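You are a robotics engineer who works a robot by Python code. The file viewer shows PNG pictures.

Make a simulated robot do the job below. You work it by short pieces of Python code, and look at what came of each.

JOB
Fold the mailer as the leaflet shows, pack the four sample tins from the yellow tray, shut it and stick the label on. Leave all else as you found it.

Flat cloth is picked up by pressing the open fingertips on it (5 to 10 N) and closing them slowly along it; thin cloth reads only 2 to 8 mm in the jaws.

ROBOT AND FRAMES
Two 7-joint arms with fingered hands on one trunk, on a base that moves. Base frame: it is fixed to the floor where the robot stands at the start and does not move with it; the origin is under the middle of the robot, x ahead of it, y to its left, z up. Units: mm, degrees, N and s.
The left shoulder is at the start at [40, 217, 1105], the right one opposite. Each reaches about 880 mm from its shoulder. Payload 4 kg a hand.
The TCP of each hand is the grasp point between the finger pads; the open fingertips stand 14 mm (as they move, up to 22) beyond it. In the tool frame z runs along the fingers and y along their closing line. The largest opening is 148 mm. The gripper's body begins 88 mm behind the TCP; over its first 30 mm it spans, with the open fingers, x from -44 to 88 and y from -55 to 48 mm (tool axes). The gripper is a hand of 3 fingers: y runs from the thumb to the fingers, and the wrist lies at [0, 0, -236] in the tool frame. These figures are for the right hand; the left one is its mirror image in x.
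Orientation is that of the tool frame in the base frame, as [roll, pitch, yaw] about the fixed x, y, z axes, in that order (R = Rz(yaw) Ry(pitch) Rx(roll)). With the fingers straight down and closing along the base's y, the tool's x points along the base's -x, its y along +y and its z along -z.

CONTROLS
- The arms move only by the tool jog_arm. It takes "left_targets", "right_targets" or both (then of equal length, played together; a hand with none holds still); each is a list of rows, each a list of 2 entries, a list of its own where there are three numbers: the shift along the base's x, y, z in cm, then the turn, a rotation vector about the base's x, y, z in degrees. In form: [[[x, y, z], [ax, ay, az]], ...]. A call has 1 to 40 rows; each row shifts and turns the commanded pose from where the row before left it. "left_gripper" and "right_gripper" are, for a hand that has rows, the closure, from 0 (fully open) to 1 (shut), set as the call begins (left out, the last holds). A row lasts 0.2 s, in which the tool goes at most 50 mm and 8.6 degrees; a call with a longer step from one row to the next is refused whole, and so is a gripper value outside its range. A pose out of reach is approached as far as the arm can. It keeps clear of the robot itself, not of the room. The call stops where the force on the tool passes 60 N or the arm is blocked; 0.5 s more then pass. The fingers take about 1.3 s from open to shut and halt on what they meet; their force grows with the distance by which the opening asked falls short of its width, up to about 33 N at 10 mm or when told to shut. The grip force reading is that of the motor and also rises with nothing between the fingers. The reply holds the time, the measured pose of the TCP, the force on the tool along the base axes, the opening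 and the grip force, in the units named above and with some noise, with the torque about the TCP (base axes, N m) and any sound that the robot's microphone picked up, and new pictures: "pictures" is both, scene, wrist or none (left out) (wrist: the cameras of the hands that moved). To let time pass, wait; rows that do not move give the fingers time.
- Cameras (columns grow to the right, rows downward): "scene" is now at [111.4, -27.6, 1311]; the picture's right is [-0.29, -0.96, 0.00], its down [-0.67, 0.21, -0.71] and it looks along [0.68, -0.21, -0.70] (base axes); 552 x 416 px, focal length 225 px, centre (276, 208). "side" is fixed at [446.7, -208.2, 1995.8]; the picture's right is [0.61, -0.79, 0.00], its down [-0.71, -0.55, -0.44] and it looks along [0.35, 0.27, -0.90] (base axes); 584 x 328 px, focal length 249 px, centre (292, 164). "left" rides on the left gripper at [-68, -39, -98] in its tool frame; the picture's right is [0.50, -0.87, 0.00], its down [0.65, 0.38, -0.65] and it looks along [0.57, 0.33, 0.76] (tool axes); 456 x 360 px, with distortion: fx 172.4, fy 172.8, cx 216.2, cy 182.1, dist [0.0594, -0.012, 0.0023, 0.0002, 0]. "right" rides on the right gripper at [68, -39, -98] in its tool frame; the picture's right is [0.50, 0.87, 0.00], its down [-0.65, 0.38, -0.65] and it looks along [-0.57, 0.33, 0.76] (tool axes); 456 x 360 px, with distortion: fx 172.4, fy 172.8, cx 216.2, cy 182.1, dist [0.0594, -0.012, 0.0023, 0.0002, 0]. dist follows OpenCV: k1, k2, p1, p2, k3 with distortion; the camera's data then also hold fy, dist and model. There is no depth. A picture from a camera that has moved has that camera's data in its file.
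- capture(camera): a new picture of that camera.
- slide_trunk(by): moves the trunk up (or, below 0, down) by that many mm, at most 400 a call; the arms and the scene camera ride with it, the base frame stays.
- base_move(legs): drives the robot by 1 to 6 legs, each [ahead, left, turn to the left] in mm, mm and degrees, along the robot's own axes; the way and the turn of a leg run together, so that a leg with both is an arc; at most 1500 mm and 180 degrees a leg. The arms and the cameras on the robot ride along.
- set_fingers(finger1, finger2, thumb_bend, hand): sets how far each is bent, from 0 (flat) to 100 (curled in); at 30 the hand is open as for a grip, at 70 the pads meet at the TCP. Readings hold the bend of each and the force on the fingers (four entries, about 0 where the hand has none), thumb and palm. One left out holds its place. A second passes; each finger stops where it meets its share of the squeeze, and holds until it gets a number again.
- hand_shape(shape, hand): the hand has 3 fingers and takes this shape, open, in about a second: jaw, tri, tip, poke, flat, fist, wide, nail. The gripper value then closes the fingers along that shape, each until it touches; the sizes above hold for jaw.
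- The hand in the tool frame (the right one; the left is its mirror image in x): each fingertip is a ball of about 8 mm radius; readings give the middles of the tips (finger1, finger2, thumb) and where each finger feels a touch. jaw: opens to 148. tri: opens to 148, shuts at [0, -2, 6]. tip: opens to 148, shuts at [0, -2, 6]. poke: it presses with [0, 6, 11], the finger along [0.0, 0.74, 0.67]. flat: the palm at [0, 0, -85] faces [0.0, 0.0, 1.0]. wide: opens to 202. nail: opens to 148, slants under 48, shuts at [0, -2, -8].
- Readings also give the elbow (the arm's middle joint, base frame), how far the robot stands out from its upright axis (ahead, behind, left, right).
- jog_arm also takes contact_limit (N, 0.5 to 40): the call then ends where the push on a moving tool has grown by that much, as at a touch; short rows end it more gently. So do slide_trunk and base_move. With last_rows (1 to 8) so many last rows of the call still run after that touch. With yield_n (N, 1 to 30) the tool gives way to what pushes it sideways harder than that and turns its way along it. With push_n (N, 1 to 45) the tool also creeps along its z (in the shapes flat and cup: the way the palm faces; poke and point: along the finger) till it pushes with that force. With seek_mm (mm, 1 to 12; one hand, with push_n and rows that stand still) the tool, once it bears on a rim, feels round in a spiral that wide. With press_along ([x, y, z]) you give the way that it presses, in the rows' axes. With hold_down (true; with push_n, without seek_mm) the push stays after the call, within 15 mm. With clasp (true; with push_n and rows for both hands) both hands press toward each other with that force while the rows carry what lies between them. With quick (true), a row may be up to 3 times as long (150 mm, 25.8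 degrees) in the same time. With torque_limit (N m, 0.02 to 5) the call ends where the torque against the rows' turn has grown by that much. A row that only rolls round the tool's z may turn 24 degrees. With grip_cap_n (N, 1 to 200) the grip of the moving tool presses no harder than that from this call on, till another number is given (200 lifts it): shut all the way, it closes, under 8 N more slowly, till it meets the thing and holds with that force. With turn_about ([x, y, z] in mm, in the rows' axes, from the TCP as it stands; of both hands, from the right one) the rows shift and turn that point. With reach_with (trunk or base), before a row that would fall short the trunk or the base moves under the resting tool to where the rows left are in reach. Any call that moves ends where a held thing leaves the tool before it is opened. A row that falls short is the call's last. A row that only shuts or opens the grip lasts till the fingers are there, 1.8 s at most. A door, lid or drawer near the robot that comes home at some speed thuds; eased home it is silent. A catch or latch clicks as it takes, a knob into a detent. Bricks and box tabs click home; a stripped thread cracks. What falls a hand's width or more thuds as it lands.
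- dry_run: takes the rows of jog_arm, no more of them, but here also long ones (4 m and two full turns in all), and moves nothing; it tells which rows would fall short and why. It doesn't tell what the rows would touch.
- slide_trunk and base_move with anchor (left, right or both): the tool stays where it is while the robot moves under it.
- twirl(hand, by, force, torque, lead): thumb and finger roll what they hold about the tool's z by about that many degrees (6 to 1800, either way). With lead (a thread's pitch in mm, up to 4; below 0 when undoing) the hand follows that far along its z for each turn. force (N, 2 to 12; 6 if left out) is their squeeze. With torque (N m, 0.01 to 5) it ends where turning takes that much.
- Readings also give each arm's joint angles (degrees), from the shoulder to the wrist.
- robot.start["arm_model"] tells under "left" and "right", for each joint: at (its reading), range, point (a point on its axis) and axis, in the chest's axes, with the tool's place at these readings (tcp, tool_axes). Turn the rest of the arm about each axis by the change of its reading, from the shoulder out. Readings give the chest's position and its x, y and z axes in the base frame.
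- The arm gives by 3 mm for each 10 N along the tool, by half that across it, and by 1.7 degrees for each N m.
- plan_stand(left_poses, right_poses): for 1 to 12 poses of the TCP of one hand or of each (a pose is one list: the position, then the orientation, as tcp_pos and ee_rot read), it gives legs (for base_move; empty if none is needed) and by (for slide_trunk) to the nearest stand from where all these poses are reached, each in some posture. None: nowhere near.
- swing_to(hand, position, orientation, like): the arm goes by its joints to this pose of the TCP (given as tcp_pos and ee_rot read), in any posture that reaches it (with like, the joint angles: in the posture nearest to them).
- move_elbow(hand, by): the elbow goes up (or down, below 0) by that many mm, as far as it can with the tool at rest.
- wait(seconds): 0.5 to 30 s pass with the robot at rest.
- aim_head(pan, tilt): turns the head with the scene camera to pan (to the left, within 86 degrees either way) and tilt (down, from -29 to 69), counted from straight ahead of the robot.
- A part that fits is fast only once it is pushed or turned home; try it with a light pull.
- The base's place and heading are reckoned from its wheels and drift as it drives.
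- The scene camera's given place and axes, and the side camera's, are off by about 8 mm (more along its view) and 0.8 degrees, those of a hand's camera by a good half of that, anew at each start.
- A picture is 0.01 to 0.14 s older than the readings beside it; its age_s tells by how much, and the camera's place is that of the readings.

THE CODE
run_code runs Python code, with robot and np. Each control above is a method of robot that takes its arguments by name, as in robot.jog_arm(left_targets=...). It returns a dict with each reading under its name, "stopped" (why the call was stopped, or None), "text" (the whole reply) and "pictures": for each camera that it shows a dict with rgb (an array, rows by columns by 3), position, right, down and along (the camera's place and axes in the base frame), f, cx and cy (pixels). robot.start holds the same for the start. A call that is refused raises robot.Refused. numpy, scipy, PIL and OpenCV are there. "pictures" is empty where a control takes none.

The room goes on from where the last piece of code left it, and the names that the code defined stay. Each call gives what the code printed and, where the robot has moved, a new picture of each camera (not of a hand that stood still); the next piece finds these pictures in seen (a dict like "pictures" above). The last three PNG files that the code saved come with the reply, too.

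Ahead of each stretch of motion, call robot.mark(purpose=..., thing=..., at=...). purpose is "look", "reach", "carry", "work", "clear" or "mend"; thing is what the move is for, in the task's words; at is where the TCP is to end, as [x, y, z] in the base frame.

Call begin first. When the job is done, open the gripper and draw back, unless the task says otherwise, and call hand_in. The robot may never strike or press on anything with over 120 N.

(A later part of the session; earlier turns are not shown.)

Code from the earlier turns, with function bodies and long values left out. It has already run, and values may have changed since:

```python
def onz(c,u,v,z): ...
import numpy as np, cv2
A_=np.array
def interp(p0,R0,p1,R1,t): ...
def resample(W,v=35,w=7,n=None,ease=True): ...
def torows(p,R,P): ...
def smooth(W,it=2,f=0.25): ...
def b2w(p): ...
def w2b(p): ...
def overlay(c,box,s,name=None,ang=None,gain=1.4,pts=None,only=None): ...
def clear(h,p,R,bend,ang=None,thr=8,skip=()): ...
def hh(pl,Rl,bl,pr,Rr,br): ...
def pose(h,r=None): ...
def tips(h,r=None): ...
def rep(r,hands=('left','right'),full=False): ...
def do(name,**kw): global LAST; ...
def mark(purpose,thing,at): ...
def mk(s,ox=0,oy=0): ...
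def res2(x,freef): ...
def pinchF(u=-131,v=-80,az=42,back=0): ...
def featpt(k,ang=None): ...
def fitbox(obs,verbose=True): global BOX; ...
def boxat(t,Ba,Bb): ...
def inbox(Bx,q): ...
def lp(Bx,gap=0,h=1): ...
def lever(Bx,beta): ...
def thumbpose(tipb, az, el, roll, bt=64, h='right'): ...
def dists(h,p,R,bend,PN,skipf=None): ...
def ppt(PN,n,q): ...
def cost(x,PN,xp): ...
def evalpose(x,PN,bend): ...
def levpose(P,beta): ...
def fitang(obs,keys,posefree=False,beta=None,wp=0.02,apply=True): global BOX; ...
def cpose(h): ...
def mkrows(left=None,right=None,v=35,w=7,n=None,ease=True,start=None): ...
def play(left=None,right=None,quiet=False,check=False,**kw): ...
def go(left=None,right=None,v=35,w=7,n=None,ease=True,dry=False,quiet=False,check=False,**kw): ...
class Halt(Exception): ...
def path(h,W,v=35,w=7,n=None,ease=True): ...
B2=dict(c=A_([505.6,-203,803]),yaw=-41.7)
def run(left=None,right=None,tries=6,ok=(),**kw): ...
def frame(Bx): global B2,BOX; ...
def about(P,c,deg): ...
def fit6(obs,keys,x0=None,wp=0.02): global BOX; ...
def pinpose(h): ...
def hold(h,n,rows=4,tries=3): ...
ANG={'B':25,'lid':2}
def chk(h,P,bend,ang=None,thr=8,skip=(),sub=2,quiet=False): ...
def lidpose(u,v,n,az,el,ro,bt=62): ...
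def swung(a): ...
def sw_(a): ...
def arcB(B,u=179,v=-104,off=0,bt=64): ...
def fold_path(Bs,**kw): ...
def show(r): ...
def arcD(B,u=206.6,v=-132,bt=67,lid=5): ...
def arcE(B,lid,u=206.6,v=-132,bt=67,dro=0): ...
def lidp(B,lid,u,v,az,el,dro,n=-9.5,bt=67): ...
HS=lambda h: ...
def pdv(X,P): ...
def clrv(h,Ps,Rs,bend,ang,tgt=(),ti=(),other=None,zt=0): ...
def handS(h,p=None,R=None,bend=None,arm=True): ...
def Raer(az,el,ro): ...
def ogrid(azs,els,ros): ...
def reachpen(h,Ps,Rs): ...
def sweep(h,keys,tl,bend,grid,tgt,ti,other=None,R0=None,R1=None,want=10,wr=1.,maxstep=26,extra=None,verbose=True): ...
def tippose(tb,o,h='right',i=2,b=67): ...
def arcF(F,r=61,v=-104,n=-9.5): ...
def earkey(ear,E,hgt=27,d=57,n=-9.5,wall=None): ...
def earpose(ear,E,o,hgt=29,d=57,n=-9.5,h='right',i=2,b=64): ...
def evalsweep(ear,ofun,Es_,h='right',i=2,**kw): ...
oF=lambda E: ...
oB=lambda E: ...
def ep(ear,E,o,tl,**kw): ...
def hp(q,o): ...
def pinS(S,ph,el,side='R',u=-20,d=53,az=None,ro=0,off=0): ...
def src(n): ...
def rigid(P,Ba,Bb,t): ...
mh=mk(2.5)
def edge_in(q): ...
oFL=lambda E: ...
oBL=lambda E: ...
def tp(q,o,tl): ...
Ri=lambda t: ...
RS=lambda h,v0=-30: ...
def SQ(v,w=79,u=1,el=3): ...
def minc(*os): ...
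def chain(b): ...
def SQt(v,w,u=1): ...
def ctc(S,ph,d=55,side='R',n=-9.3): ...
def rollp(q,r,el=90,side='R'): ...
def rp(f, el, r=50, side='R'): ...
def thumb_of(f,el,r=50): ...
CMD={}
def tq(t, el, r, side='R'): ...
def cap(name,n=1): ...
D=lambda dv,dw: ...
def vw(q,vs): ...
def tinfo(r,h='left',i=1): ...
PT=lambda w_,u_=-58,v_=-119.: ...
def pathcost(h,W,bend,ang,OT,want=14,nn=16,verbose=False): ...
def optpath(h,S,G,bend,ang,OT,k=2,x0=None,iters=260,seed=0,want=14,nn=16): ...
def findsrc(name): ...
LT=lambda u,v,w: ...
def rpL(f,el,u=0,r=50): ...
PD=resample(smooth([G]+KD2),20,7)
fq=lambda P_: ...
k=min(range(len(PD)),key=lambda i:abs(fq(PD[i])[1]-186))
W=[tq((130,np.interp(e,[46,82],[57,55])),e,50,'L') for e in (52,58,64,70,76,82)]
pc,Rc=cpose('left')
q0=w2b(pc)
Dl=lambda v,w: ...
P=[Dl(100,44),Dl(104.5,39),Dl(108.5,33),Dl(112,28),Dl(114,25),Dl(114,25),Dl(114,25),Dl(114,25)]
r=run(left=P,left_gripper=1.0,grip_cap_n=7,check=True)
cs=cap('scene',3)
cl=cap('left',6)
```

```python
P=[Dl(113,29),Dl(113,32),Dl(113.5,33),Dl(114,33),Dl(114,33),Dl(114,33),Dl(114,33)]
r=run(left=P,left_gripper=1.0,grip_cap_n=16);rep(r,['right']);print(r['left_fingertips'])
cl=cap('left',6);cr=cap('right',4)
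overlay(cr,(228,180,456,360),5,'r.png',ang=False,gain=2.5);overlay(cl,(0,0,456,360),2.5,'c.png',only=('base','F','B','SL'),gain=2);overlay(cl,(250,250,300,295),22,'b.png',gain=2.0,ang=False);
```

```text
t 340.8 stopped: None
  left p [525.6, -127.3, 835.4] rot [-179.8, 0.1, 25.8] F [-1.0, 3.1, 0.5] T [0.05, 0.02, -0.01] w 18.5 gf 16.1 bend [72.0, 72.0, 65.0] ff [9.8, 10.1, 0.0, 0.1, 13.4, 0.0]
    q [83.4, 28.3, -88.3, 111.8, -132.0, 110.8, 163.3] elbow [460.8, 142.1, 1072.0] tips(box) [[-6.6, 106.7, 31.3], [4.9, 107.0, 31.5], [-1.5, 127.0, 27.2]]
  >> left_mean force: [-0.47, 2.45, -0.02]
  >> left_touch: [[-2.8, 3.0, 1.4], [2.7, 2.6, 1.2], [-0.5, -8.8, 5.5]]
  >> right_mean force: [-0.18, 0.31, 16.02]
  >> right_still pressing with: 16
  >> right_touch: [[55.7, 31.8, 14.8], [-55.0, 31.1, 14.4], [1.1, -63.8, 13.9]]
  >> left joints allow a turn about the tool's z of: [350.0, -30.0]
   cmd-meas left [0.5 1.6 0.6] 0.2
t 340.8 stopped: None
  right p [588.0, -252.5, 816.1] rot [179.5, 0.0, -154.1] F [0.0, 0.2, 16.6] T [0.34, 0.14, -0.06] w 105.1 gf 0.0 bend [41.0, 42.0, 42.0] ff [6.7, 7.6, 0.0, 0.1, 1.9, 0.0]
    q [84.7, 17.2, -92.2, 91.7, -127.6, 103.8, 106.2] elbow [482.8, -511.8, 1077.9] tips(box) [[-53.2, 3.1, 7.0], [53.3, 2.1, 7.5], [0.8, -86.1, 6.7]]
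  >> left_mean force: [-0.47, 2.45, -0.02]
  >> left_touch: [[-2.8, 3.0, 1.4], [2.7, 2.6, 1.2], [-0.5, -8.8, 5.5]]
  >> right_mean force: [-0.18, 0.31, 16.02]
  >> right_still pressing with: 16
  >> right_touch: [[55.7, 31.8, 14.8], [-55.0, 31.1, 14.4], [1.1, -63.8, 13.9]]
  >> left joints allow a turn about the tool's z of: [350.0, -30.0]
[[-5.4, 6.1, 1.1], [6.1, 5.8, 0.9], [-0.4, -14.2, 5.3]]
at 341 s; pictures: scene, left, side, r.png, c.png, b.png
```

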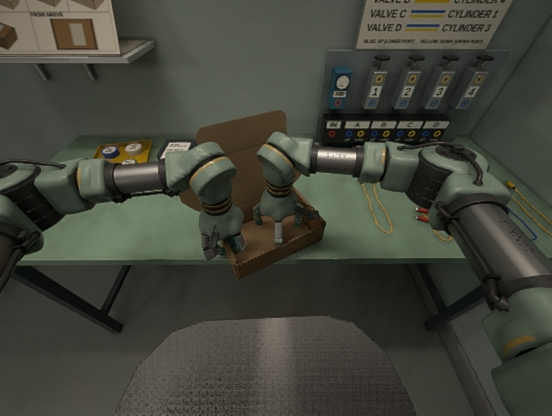

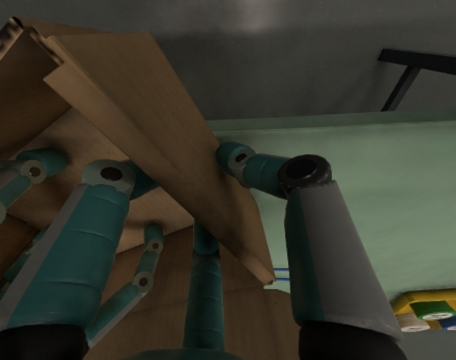

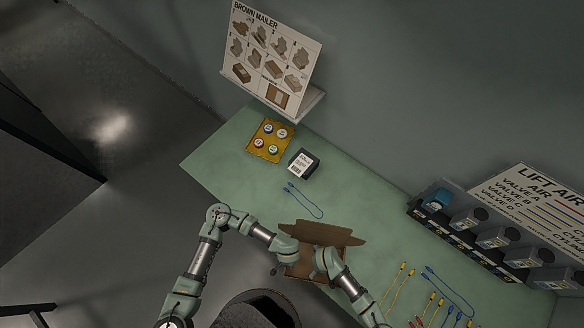

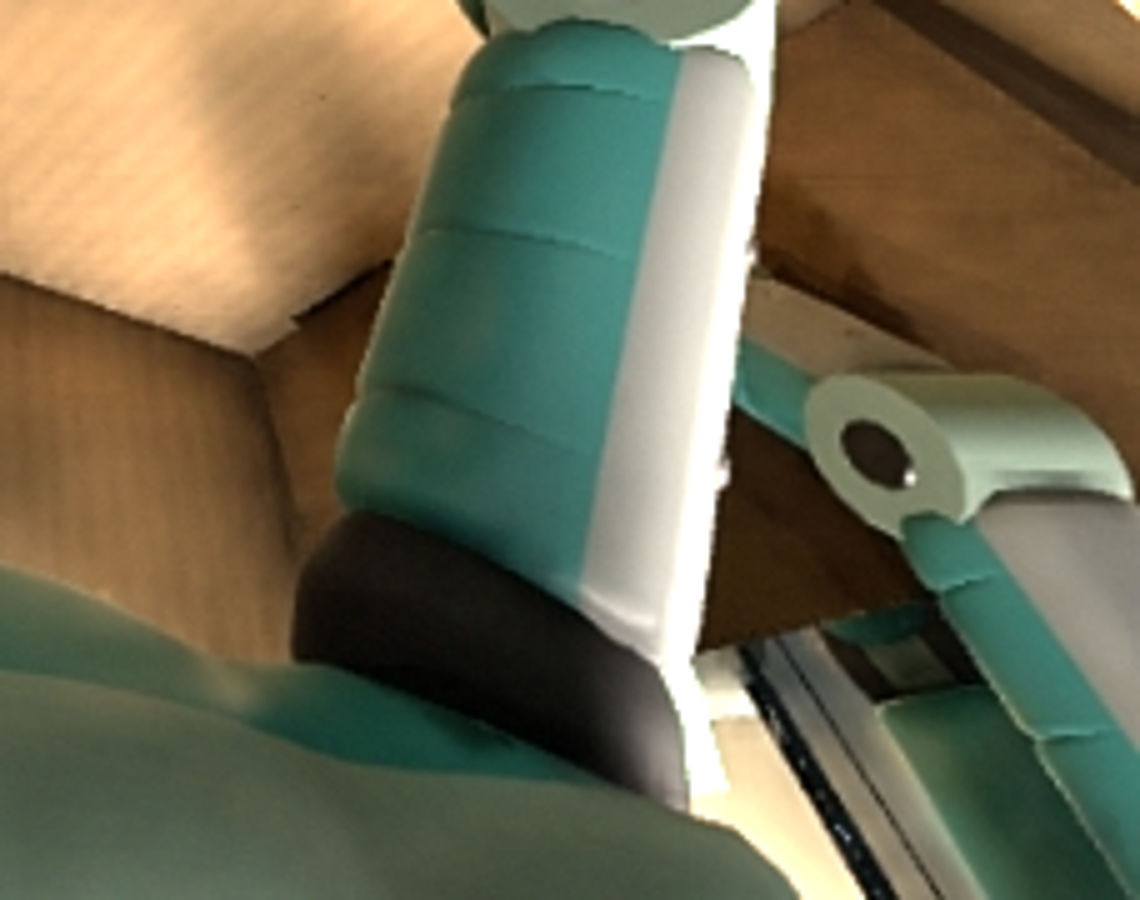

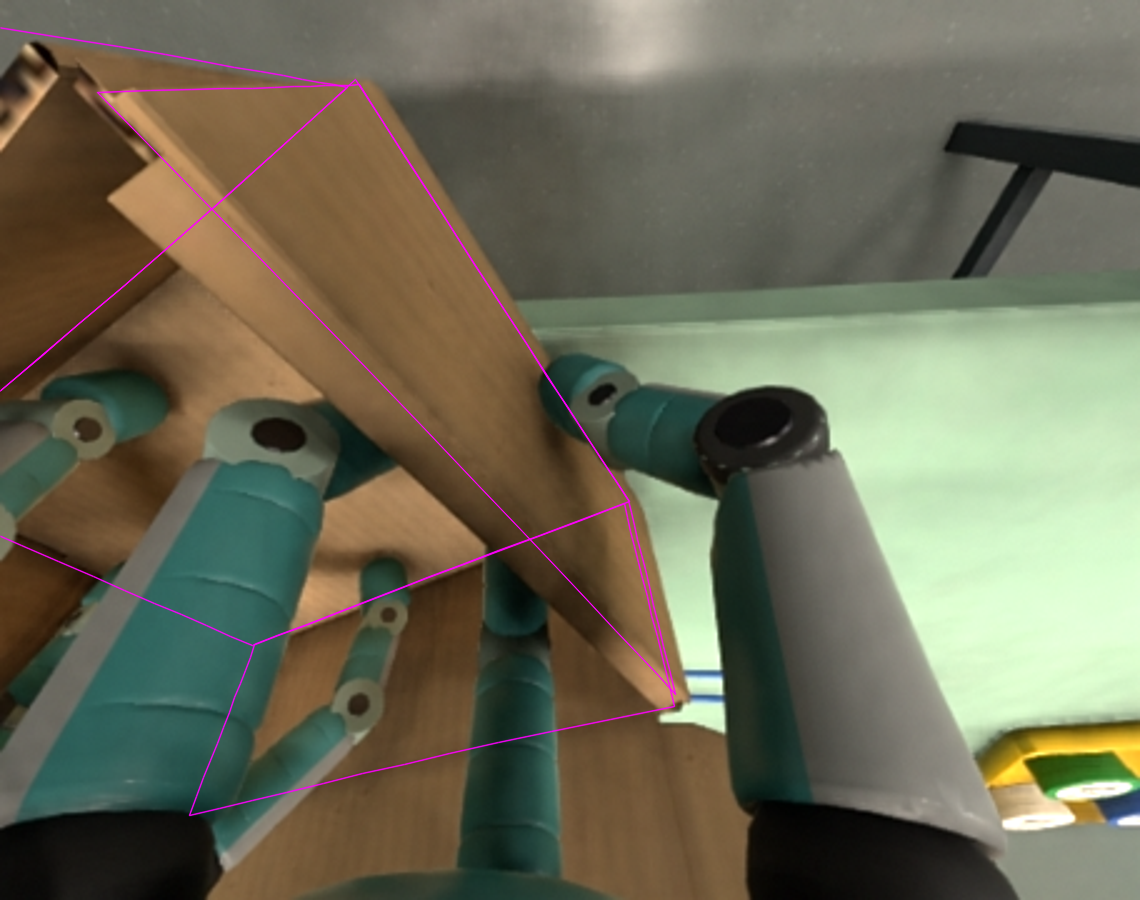

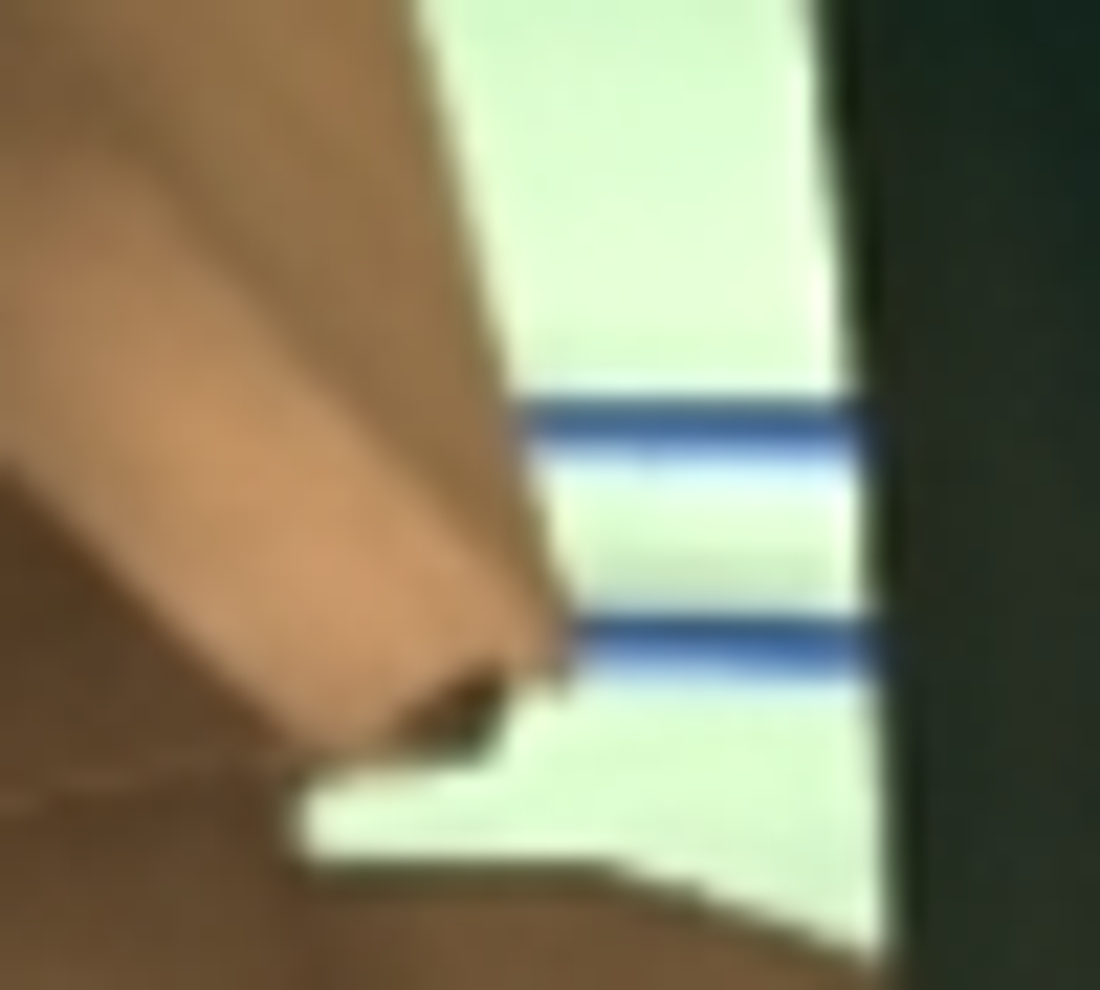

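```python
B0=dict(B2);Bt=dict(c=A_([640,-112,803.]),yaw=0.)
pr,Rr=pose('right');CMD['right']=(pr+[0,0,-5],Rr)
pl=cpose('left');prr=(pr+[0,0,-1.2],Rr)
ts=np.cumsum([.3,.7]+[1]*6+[.7,.3]);ts=ts/ts[-1]
PL=[pl]+[rigid(pl,B0,Bt,t) for t in ts];PR=[prr]+[rigid(prr,B0,Bt,t) for t in ts]
print([inbox(dict(c=B0['c']+(Bt['c']-B0['c'])*t,yaw=B0['yaw']*(1-t)),[77,-121,0])[:2].round().tolist() for t in (0,.25,.5,.75,1)])
mark('carry','mailer',PL[-1][0])
r=run(left=PL,right=PR,check=True)
frame(Bt);print(w2b(tips('left')),w2b(tips('right')))
ANG.update({'SL':90,'IL':180,'FL':90,'BL':90,'F':88,'B':85})
cs=cap('scene',3);cd_=cap('side',3);cl=cap('left',4)
overlay(cs,(110,70,350,290),4.8,'s.png');overlay(cd_,(235,175,375,300),8,'d.png');overlay(cl,(0,0,456,360),2.5,'c.png',only=('base','F','B','SL'),gain=2);
```

```text
[[698.0, -303.0], [705.0, -288.0], [710.0, -271.0], [714.0, -253.0], [717.0, -233.0]]
t 343.6 stopped: None
  left p [639.4, -1.2, 835.9] rot [-179.8, -0.1, 0.0] F [-1.7, -2.0, -0.7] T [0.03, -0.02, 0.0] w 16.0 gf 15.6 bend [71.0, 71.0, 66.0] ff [13.0, 13.6, 0.0, 0.0, 12.3, 0.0]
    q [88.9, 36.8, -94.8, 87.5, -122.7, 102.0, 109.1] elbow [435.2, 192.3, 1102.8] tips(box) [[148.5, 173.6, 31.4], [158.1, 169.2, 31.1], [162.2, 189.5, 27.6]]
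  right p [640.1, -141.1, 816.7] rot [179.4, 0.1, -179.7] F [-0.4, -1.0, 10.8] T [0.3, -0.04, 0.05] w 101.7 gf 0.1 bend [43.0, 42.0, 42.0] ff [5.6, 5.8, 0.0, 0.1, 0.0, 0.0]
    q [83.7, -4.1, -89.5, 59.7, -129.2, 105.3, 120.3] elbow [488.9, -377.9, 1071.6] tips(box) [[63.5, 97.9, 8.3], [155.0, 55.6, 7.7], [70.7, -3.9, 6.6]]
  >> left_touch: [[-3.2, 4.4, 2.9], [1.7, 2.7, 1.7], [0.0, -9.2, 5.4]]
  >> right_touch: [[53.0, 27.9, 15.7], [-55.4, 27.7, 14.4], -]
  >> left joints allow a turn about the tool's z of: [280.0, -90.0]
  >> right joints allow a turn about the tool's z of: [70.0, -290.0]
   cmd-meas left [0.6 3.2 0.1] 0.2
   cmd-meas right [ 0.2  2.  -1.8] 0.3
[[ -6.4 104.8  31.4]
 [  4.2 105.   31.1]
 [ -1.  125.   27.6]] [[-49.7  -0.4   8.3]
 [ 51.1   1.4   7.7]
 [  1.2 -88.8   6.6]]
at 344 s; pictures: scene, right, left, side, s.png, d.png, c.png
```

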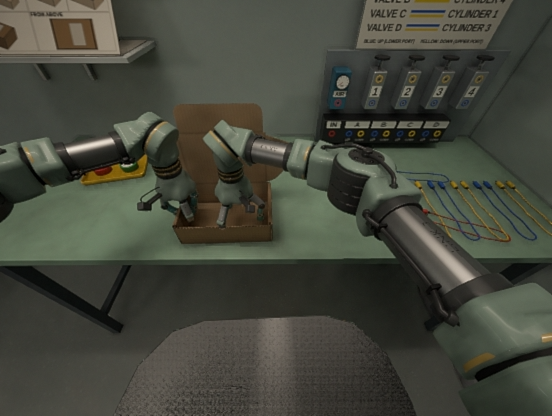

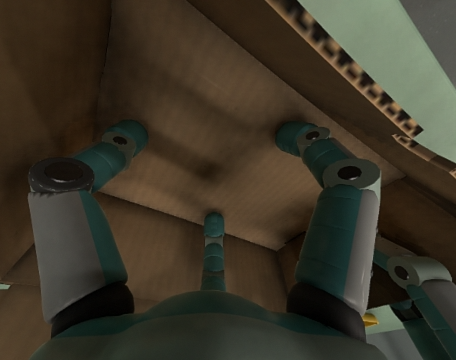

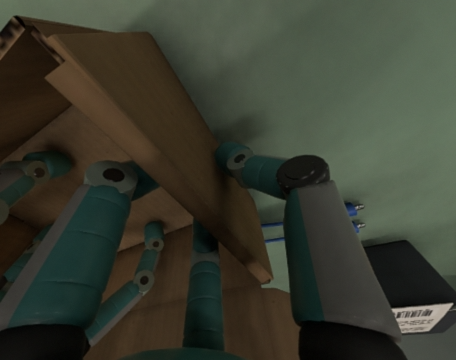

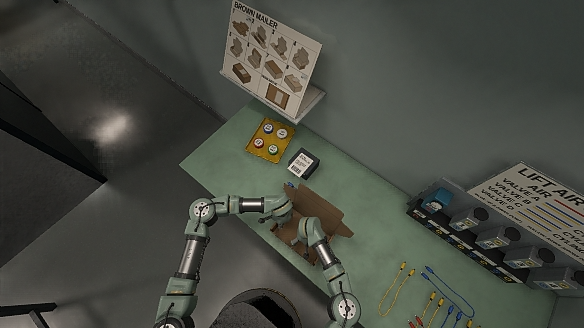

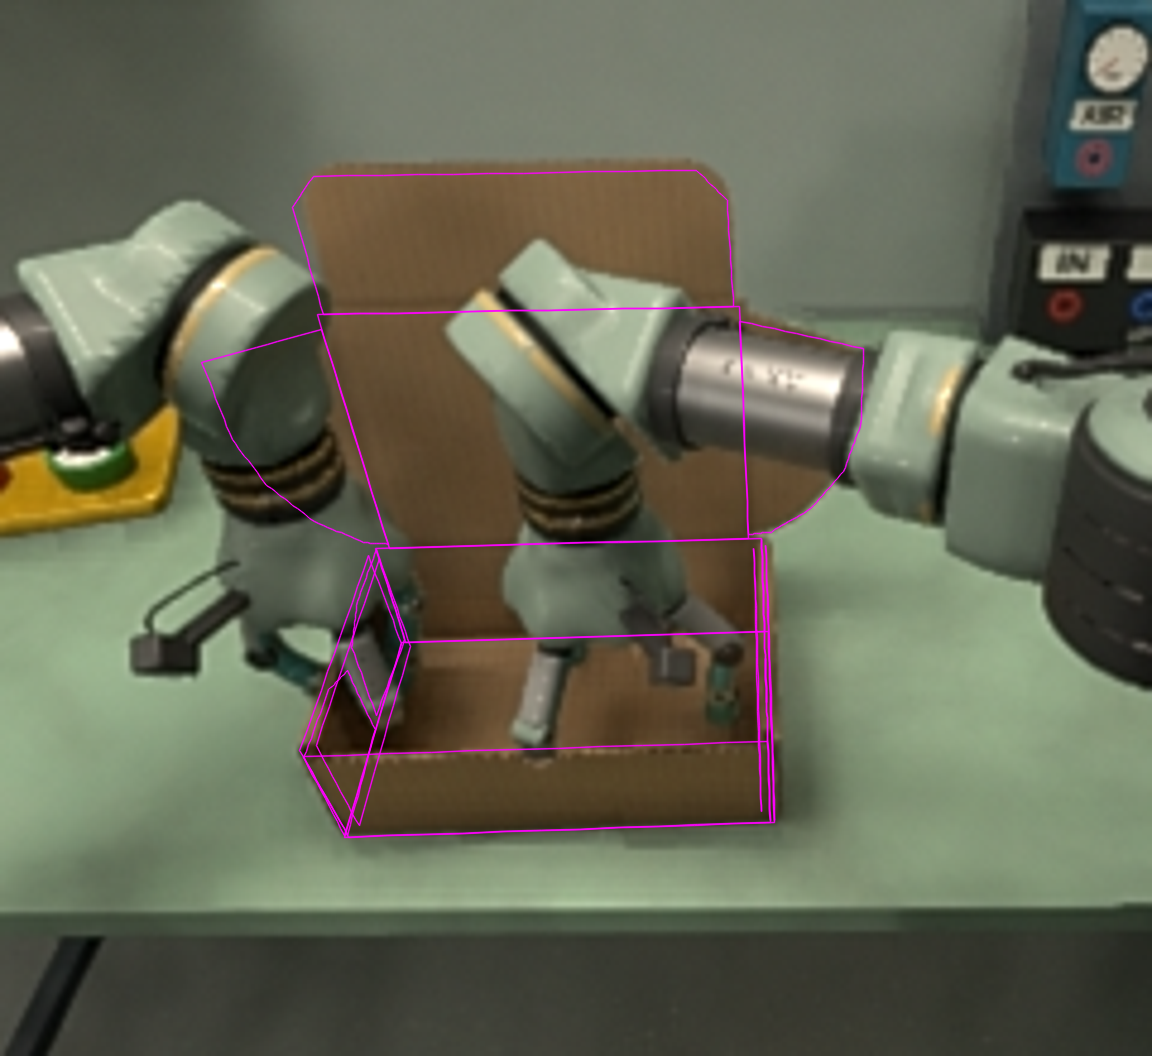

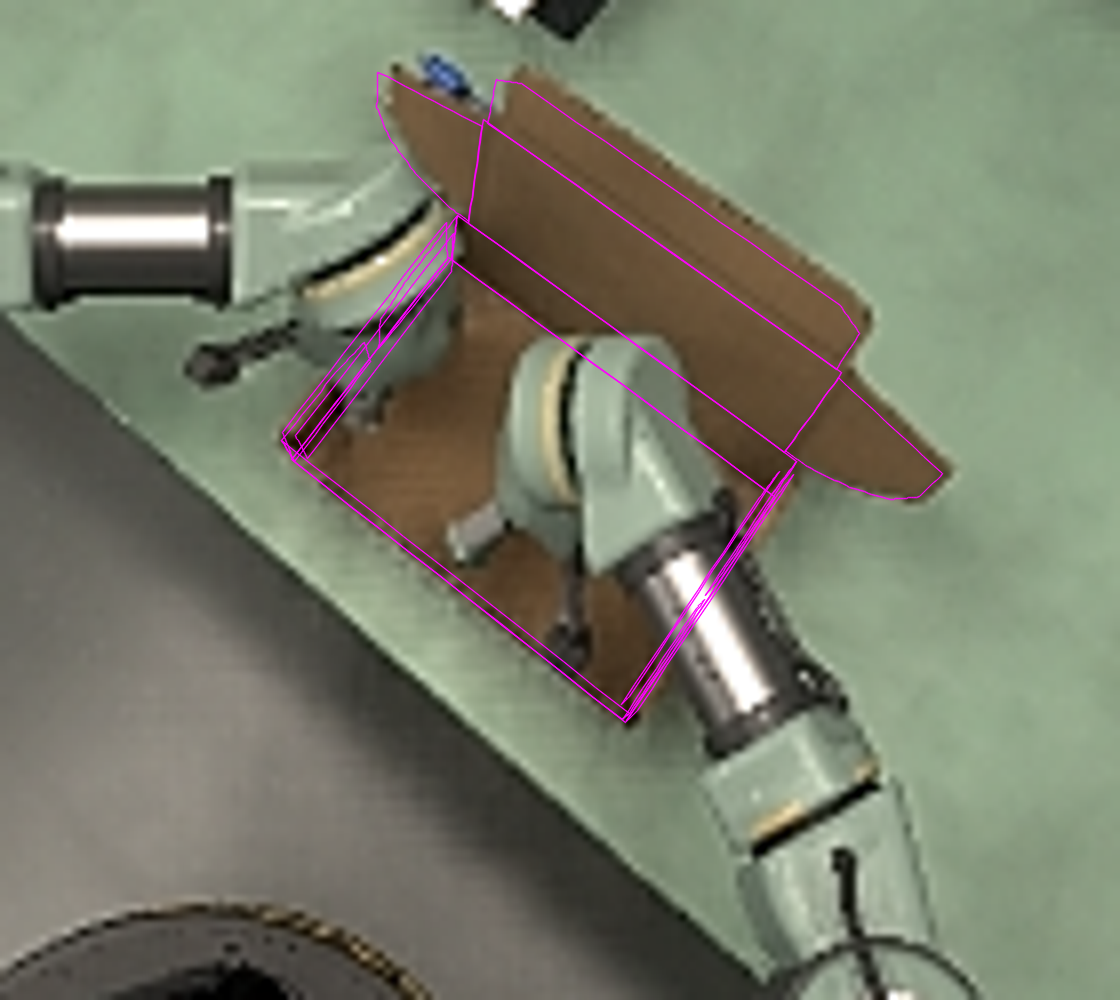

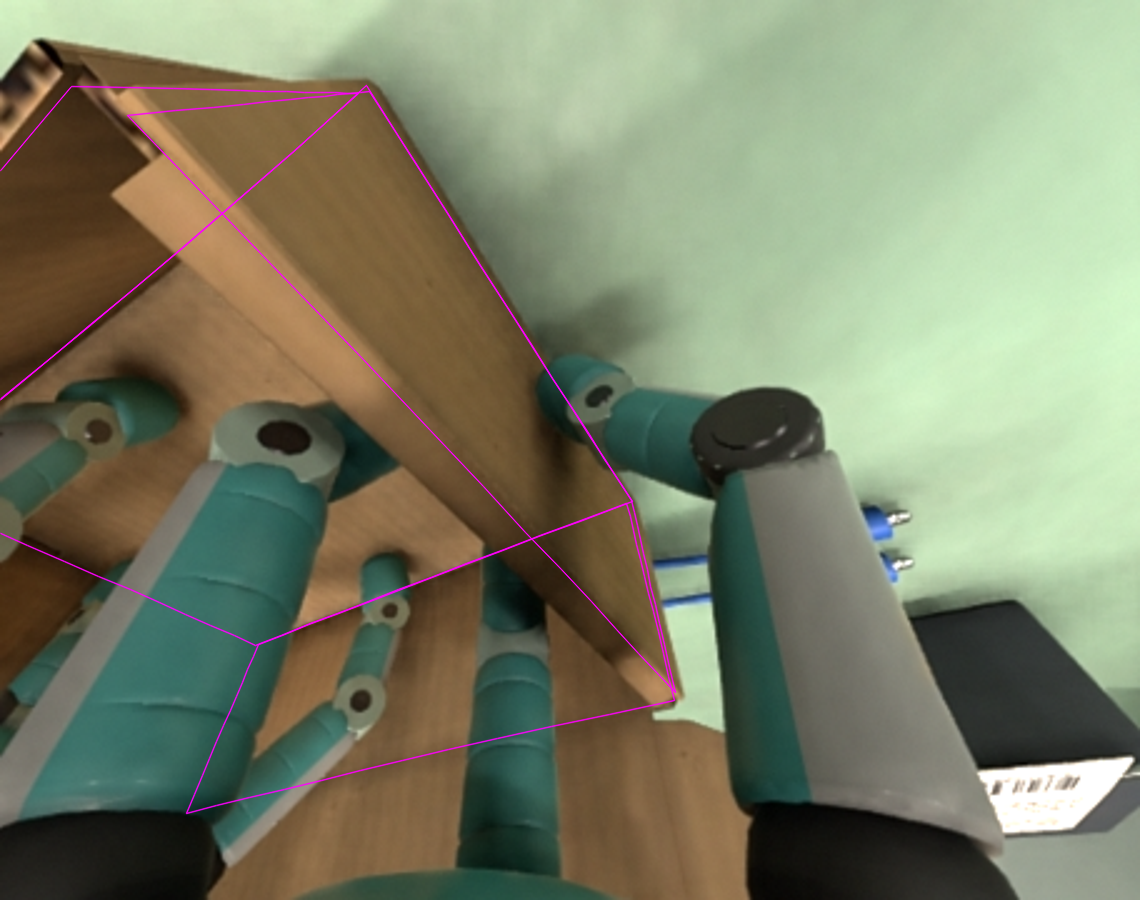

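```python
ANG.update({'F':85,'B':83})
oP=[97,28,-79];tlr=A_([0,-111.5,-14])
RT=lambda u,v,w:tp([u,v,w],oP,tlr)
pr,Rr=cpose('right');Gp=RT(-61,113.5,104)
print(w2b(Gp[0]))
m=interp(pr,Rr,*Gp,.45)
W=[(pr,Rr),(pr+[0,0,62],Rr),(b2w([-8,-32,125]),interp(pr,Rr,*Gp,.08)[1]),(b2w([-120,5,150]),m[1]),(b2w([-176,90,128]),interp(pr,Rr,*Gp,.9)[1]),Gp]
P=resample(smooth(W),34,7.5);print(len(P))
o=chk('right',P[1:],(42,42,42),thr=16);print([hh(*pose('left'),(71,71,66),*a,(42,42,42))[0] for a in P])
for b_ in (42,30,15,0): print(b_,clear('right',*Gp,(42,42,b_),thr=20),hh(*pose('left'),(71,71,66),*Gp,(42,42,b_)),hh(*pose('left'),(71,71,66),*RT(-61,113.5,82),(42,42,b_)))
print(clear('right',*RT(-61,113.5,60),(42,42,0),thr=10,skip=('SL','IL','FL')))
print(robot.dry_run(right_targets=torows(pr,Rr,P+[RT(-61,113.5,50)]))['text'])
```

```text
[-172.4  122.3  116.2]
17
  chk right 16 {'IR:f2.2': (14.8, 0.5), 'IR:tip2': (15.4, 0.5)}
[19, 23, 41, 58, 47, 37, 33, 37, 49, 63, 64, 67, 62, 59, 52, 37, 31]
42 {} (31, 'cam', 'f2.2') (46, 'cam', 'f2.2')
30 {} (22, 'cam', 'tip2') (40, 'cam', 'f2.2')
15 {'F:tip2': 19.3, 'FL:tip2': 19.3, 'SL:f2.2': 19.9, 'SL:tip2': 17.3, 'IL:tip2': 19.4} (21, 'cam', 'tip2') (30, 'f0.0', 'f2.2')
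0 {} (16, 'f0.0', 'f2.2') (15, 'f0.0', 'f2.2')
{'F:f2.1': -5.0, 'F:f2.2': -0.3}
every row is in reach
right fingertips at the last pose, as now bent (base frame): [[431.0, -11.0, 821.0], [443.0, 38.0, 909.0], [525.0, 15.0, 850.0]]
at 344 s; pictures: scene, side
```

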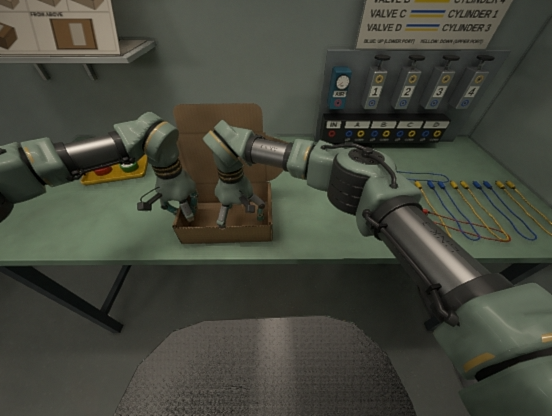

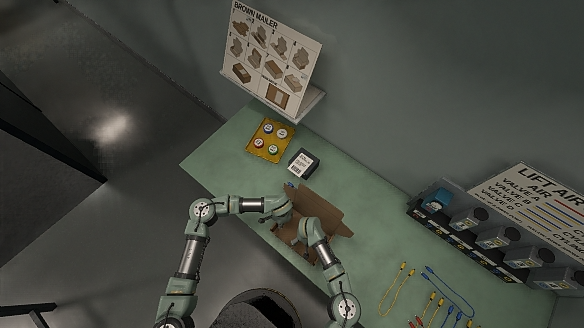

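```python
mark('reach','mailer left inner wall',RT(-61,113.5,82)[0])
pl=cpose('left');pl2=(pl[0]+[0,-1.5,-1],pl[1])
r=run(right=P,left=[pl2]*len(P),left_gripper=1.0,grip_cap_n=5,check=True)
r=do('set_fingers',thumb_bend=0,hand='right');print(r['right_fingertips'],w2b(tips('right')).round(1))
cl=cap('left',6)
overlay(cl,(0,0,456,360),2.5,'c.png',only=('base','F','B','SL'),gain=2,pts=[tips('right')[2]]);overlay(cl,(0,0,120,110),9,'a.png',gain=2.0,only=('SL','IL'));
```

```text
t 347.6 stopped: None
  left p [640.2, -0.7, 834.6] rot [-179.7, -0.1, 0.0] F [0.7, 1.2, 1.4] T [0.01, 0.01, -0.04] w 17.1 gf 5.2 bend [70.0, 71.0, 65.0] ff [2.6, 2.9, 0.1, 0.1, 4.5, 0.0]
    q [88.9, 36.7, -94.7, 87.6, -122.8, 102.1, 109.3] elbow [438.8, 190.1, 1102.1] tips(box) [[-6.8, 103.4, 29.6], [6.4, 104.2, 29.1], [-0.4, 125.8, 27.0]]
  right p [467.5, 7.0, 917.5] rot [160.4, 59.7, -105.5] F [-0.1, 0.2, 0.9] T [0.0, -0.04, 0.03] w 103.2 gf 0.0 bend [42.0, 42.0, 42.0] ff [0.1, 0.1, 0.0, 0.0, 0.1, 0.0]
    q [64.1, 9.4, -73.5, 106.7, -118.5, 54.2, 77.7] elbow [458.6, -465.9, 959.4] tips(box) [[-209.7, 99.3, 72.9], [-194.8, 147.9, 161.7], [-114.2, 126.7, 102.0]]
  >> left_touch: [[-5.8, 2.6, 2.9], [5.4, 2.1, 3.2], [-0.4, -8.8, 5.6]]
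  >> left joints allow a turn about the tool's z of: [280.0, -90.0]
  >> right joints allow a turn about the tool's z of: [130.0, -350.0]
   cmd-meas left [-0.2  1.2  0.4] 0.3
   cmd-meas right [0.1 3.3 1.7] 0.4
[[50.5, 30.1, 6.5], [-51.8, 29.2, 5.2], [0.2, -78.6, 1.8]] [[-209.7   99.5   72.9]
 [-194.8  148.1  161.7]
 [ -95.3  122.6  100.2]]
at 349 s; pictures: scene, right, side, c.png, a.png
```

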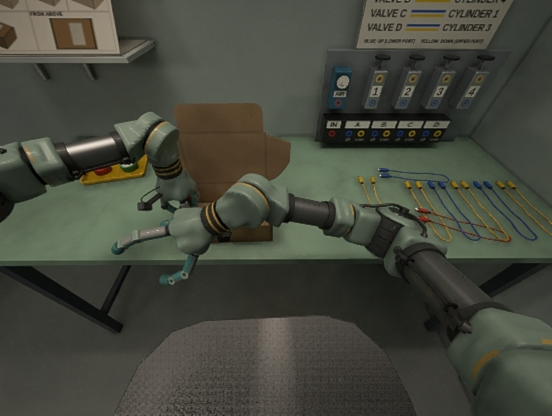

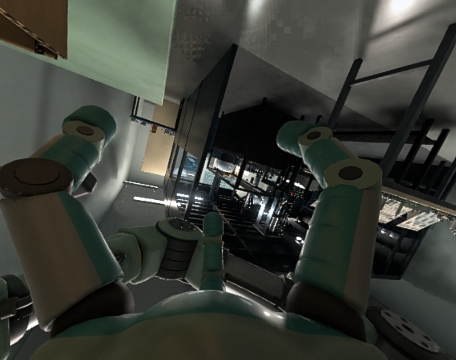

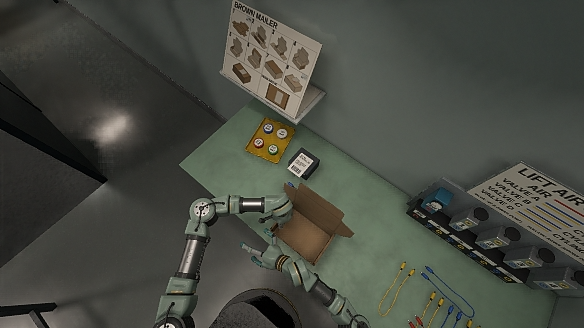

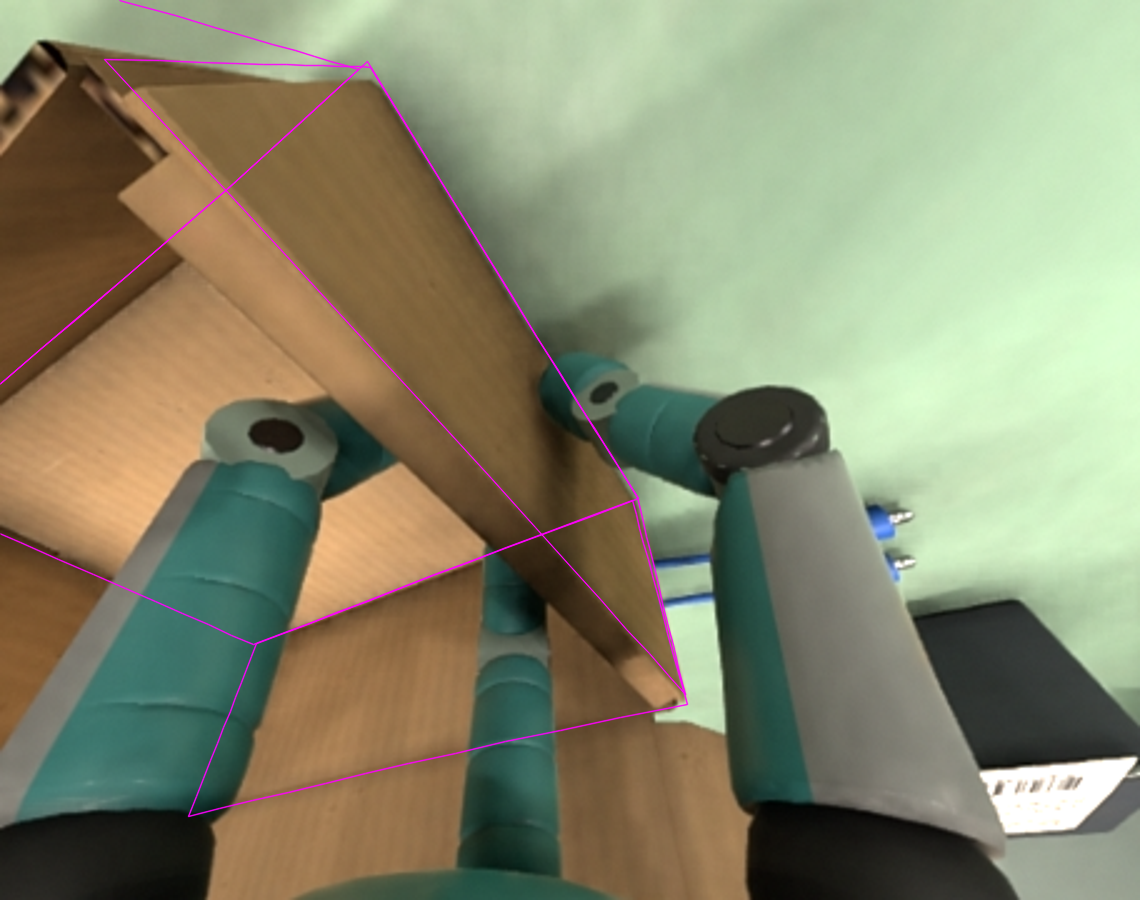

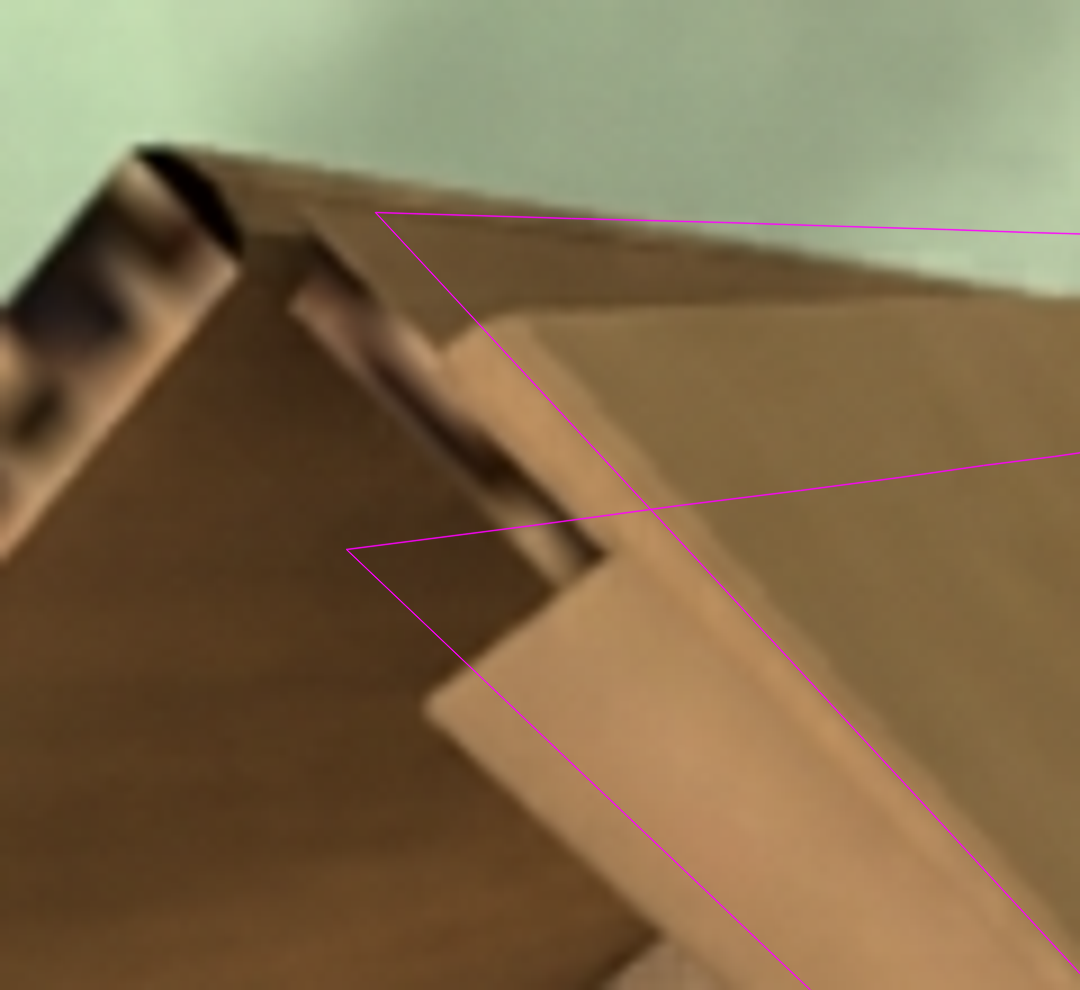

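```python
m9=mk(9)
for w_ in (78,79.5):
    print(w_,[w2b(onz(cl,*q,803+w_)).round(1) for q in (m9(425,710),m9(605,555),mh(400,465),mh(652,706))])
print([w2b(onz(cl,*q,803+75.5)).round(1) for q in (m9(500,315),m9(440,350),mh(685,697))],w2b(onz(cl,*mh(374,80),802)).round(1))
r=run(right=[cpose('right')]*2,grip_cap_n=200);print(r['right_fingertips'])
if r['right_bend'][2]>3:
    r=do('set_fingers',thumb_bend=0,hand='right');print(r['right_fingertips'],w2b(tips('right')).round(1))
cl=cap('left',4);overlay(cl,(0,0,456,360),2.5,'c.png',only=('base','F','B','SL'),gain=2,pts=[tips('right')[2]]);
```

```text
78 [array([-68.7, 112.6,  78. ]), array([-68.5, 119.6,  78. ]), array([-31.5, 111.6,  78. ]), array([ 70.6, 111. ,  78. ])]
79.5 [array([-68.4, 113.8,  79.5]), array([-68.1, 120.6,  79.5]), array([-32.4, 112.9,  79.5]), array([ 66.5, 112.3,  79.5])]
[array([-72.8, 120.4,  75.5]), array([-73.1, 118.6,  75.5]), array([ 75.9, 119.2,  75.5])] [-73.6 118.4  -1. ]
t 350.1 stopped: None
  right p [467.4, 7.0, 917.5] rot [160.4, 59.7, -105.6] F [-0.3, -0.9, 0.6] T [-0.02, 0.01, -0.01] w 136.4 gf 0.1 bend [42.0, 42.0, 0.0] ff [0.0, 0.1, 0.0, 0.0, 0.0, 0.1]
    q [64.1, 9.3, -73.5, 106.7, -118.6, 54.3, 77.8] elbow [460.6, -466.7, 959.0] tips(box) [[-209.8, 99.4, 72.9], [-194.9, 148.0, 161.7], [-61.9, 108.9, 102.3]]
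  >> left_mean force: [0.23, 0.65, 1.94]
  >> left_touch: [[-5.1, 3.5, 3.1], [6.0, 3.6, 2.8], [0.2, -8.5, 5.0]]
  >> right_mean force: [0.0, -0.22, -0.04]
  >> right joints allow a turn about the tool's z of: [130.0, -350.0]
   cmd-meas right [0.2 3.3 1.7] 0.5
[[50.5, 30.1, 6.5], [-51.8, 29.2, 5.2], [0.4, -110.9, -14.6]]
at 350 s; pictures: scene, right, side, c.png
```

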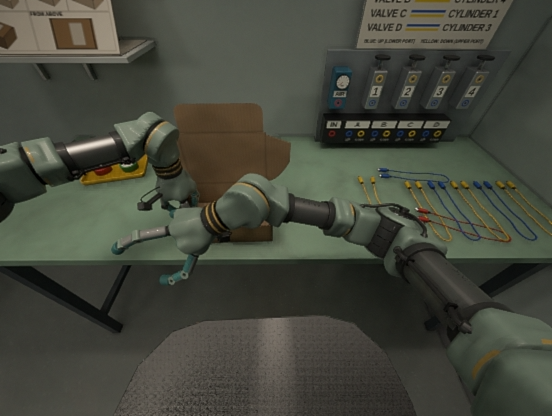

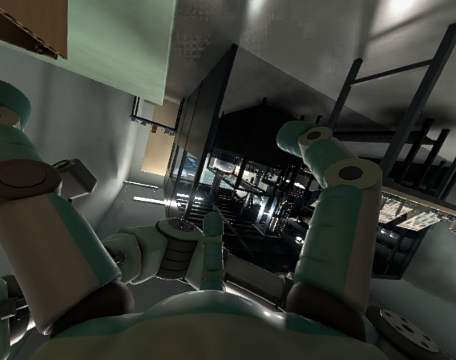

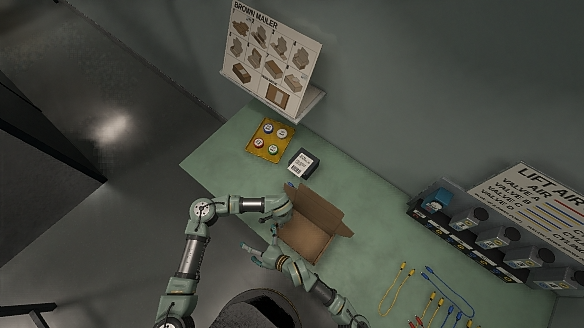

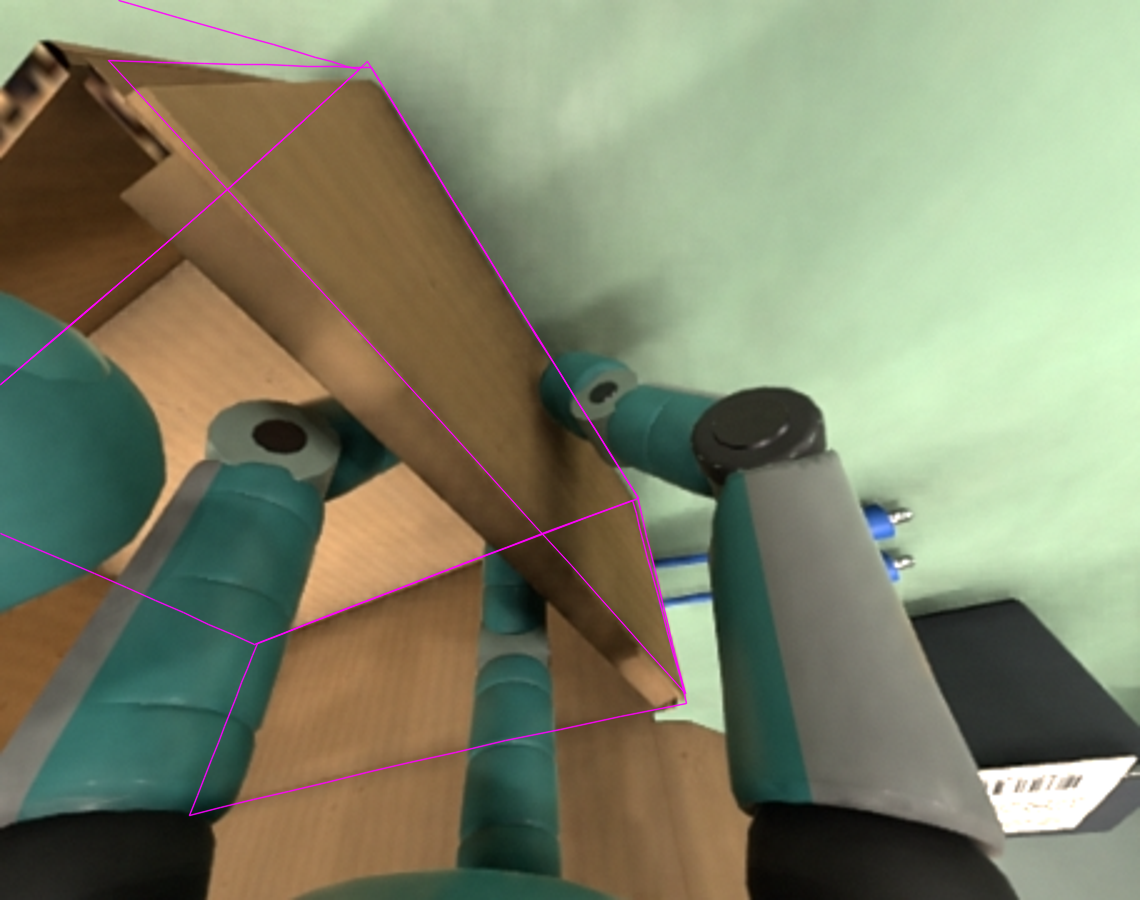

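```python
pc,Rc=cpose('right');t0=w2b(tips('right')[2])
RTc=lambda u,v,w:(pc+A_([u,v,w])-t0,Rc)
mark('work','mailer left inner wall',RTc(-60,111.5,82)[0])
r=run(right=[RTc(-60,111.5,w_) for w_ in (95,88,83,78,73,69,69)]);tinfo(r,'right',2);t=w2b(tips('right')[2])
if 'click' not in r['text'] and 110<t[1]<116.5 and t[2]>78:
    r=run(right=[RTc(-60,111.5,w_) for w_ in (64,59,54,50,48,48)]);tinfo(r,'right',2)
rep(r,['left'])
cl=cap('left',4);overlay(cl,(0,0,456,360),2.5,'c.png',only=('base','F','B','SL'),gain=2,pts=[tips('right')[2]]);overlay(cl,(250,250,300,295),22,'b.png',gain=2.0,ang=False);
```

```text
t 352.0 stopped: None
  right p [470.9, 9.8, 890.6] rot [167.6, 61.0, -99.8] F [1.7, -1.9, 13.4] T [-0.12, -1.58, -0.25] w 134.0 gf 6.7 bend [42.0, 42.0, 0.0] ff [0.1, 0.0, 0.0, 0.0, 12.6, 0.1]
    q [61.4, 9.6, -75.3, 105.8, -122.2, 51.4, 75.7] elbow [454.1, -470.7, 942.7] tips(box) [[-203.6, 102.8, 43.5], [-194.2, 150.6, 133.5], [-59.9, 112.3, 82.0]]
  >> left_touch: [[-3.9, 2.8, 2.6], [5.4, 3.3, 3.4], [0.3, -8.4, 6.1]]
  >> right_touch: [-, -, [5.9, -115.4, -9.3]]
  >> right joints allow a turn about the tool's z of: [130.0, -340.0]
  >> heard: click, click
   cmd-meas right [-1.4  3.2 -4.7] 3.8
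tip [-59.9 112.3  82. ] touch [-54.2 113.   74.8] [0.4, -109.0, -12.9]
t 352.0 stopped: None
  left p [640.0, -0.8, 834.7] rot [-179.7, -0.1, 0.0] F [0.2, 2.1, 1.2] T [0.02, -0.01, 0.02] w 14.9 gf 5.3 bend [70.0, 70.0, 66.0] ff [2.0, 2.1, 0.1, 0.0, 4.9, 0.0]
    q [88.8, 36.6, -94.8, 87.2, -122.8, 102.0, 109.1] elbow [433.9, 190.2, 1101.9] tips(box) [[-7.0, 104.1, 28.9], [6.2, 104.1, 29.2], [0.3, 126.5, 26.1]]
  >> left_touch: [[-3.9, 2.8, 2.6], [5.4, 3.3, 3.4], [0.3, -8.4, 6.1]]
  >> right_touch: [-, -, [5.9, -115.4, -9.3]]
  >> right joints allow a turn about the tool's z of: [130.0, -340.0]
  >> heard: click, click
at 352 s; pictures: scene, right, side, c.png, b.png
```

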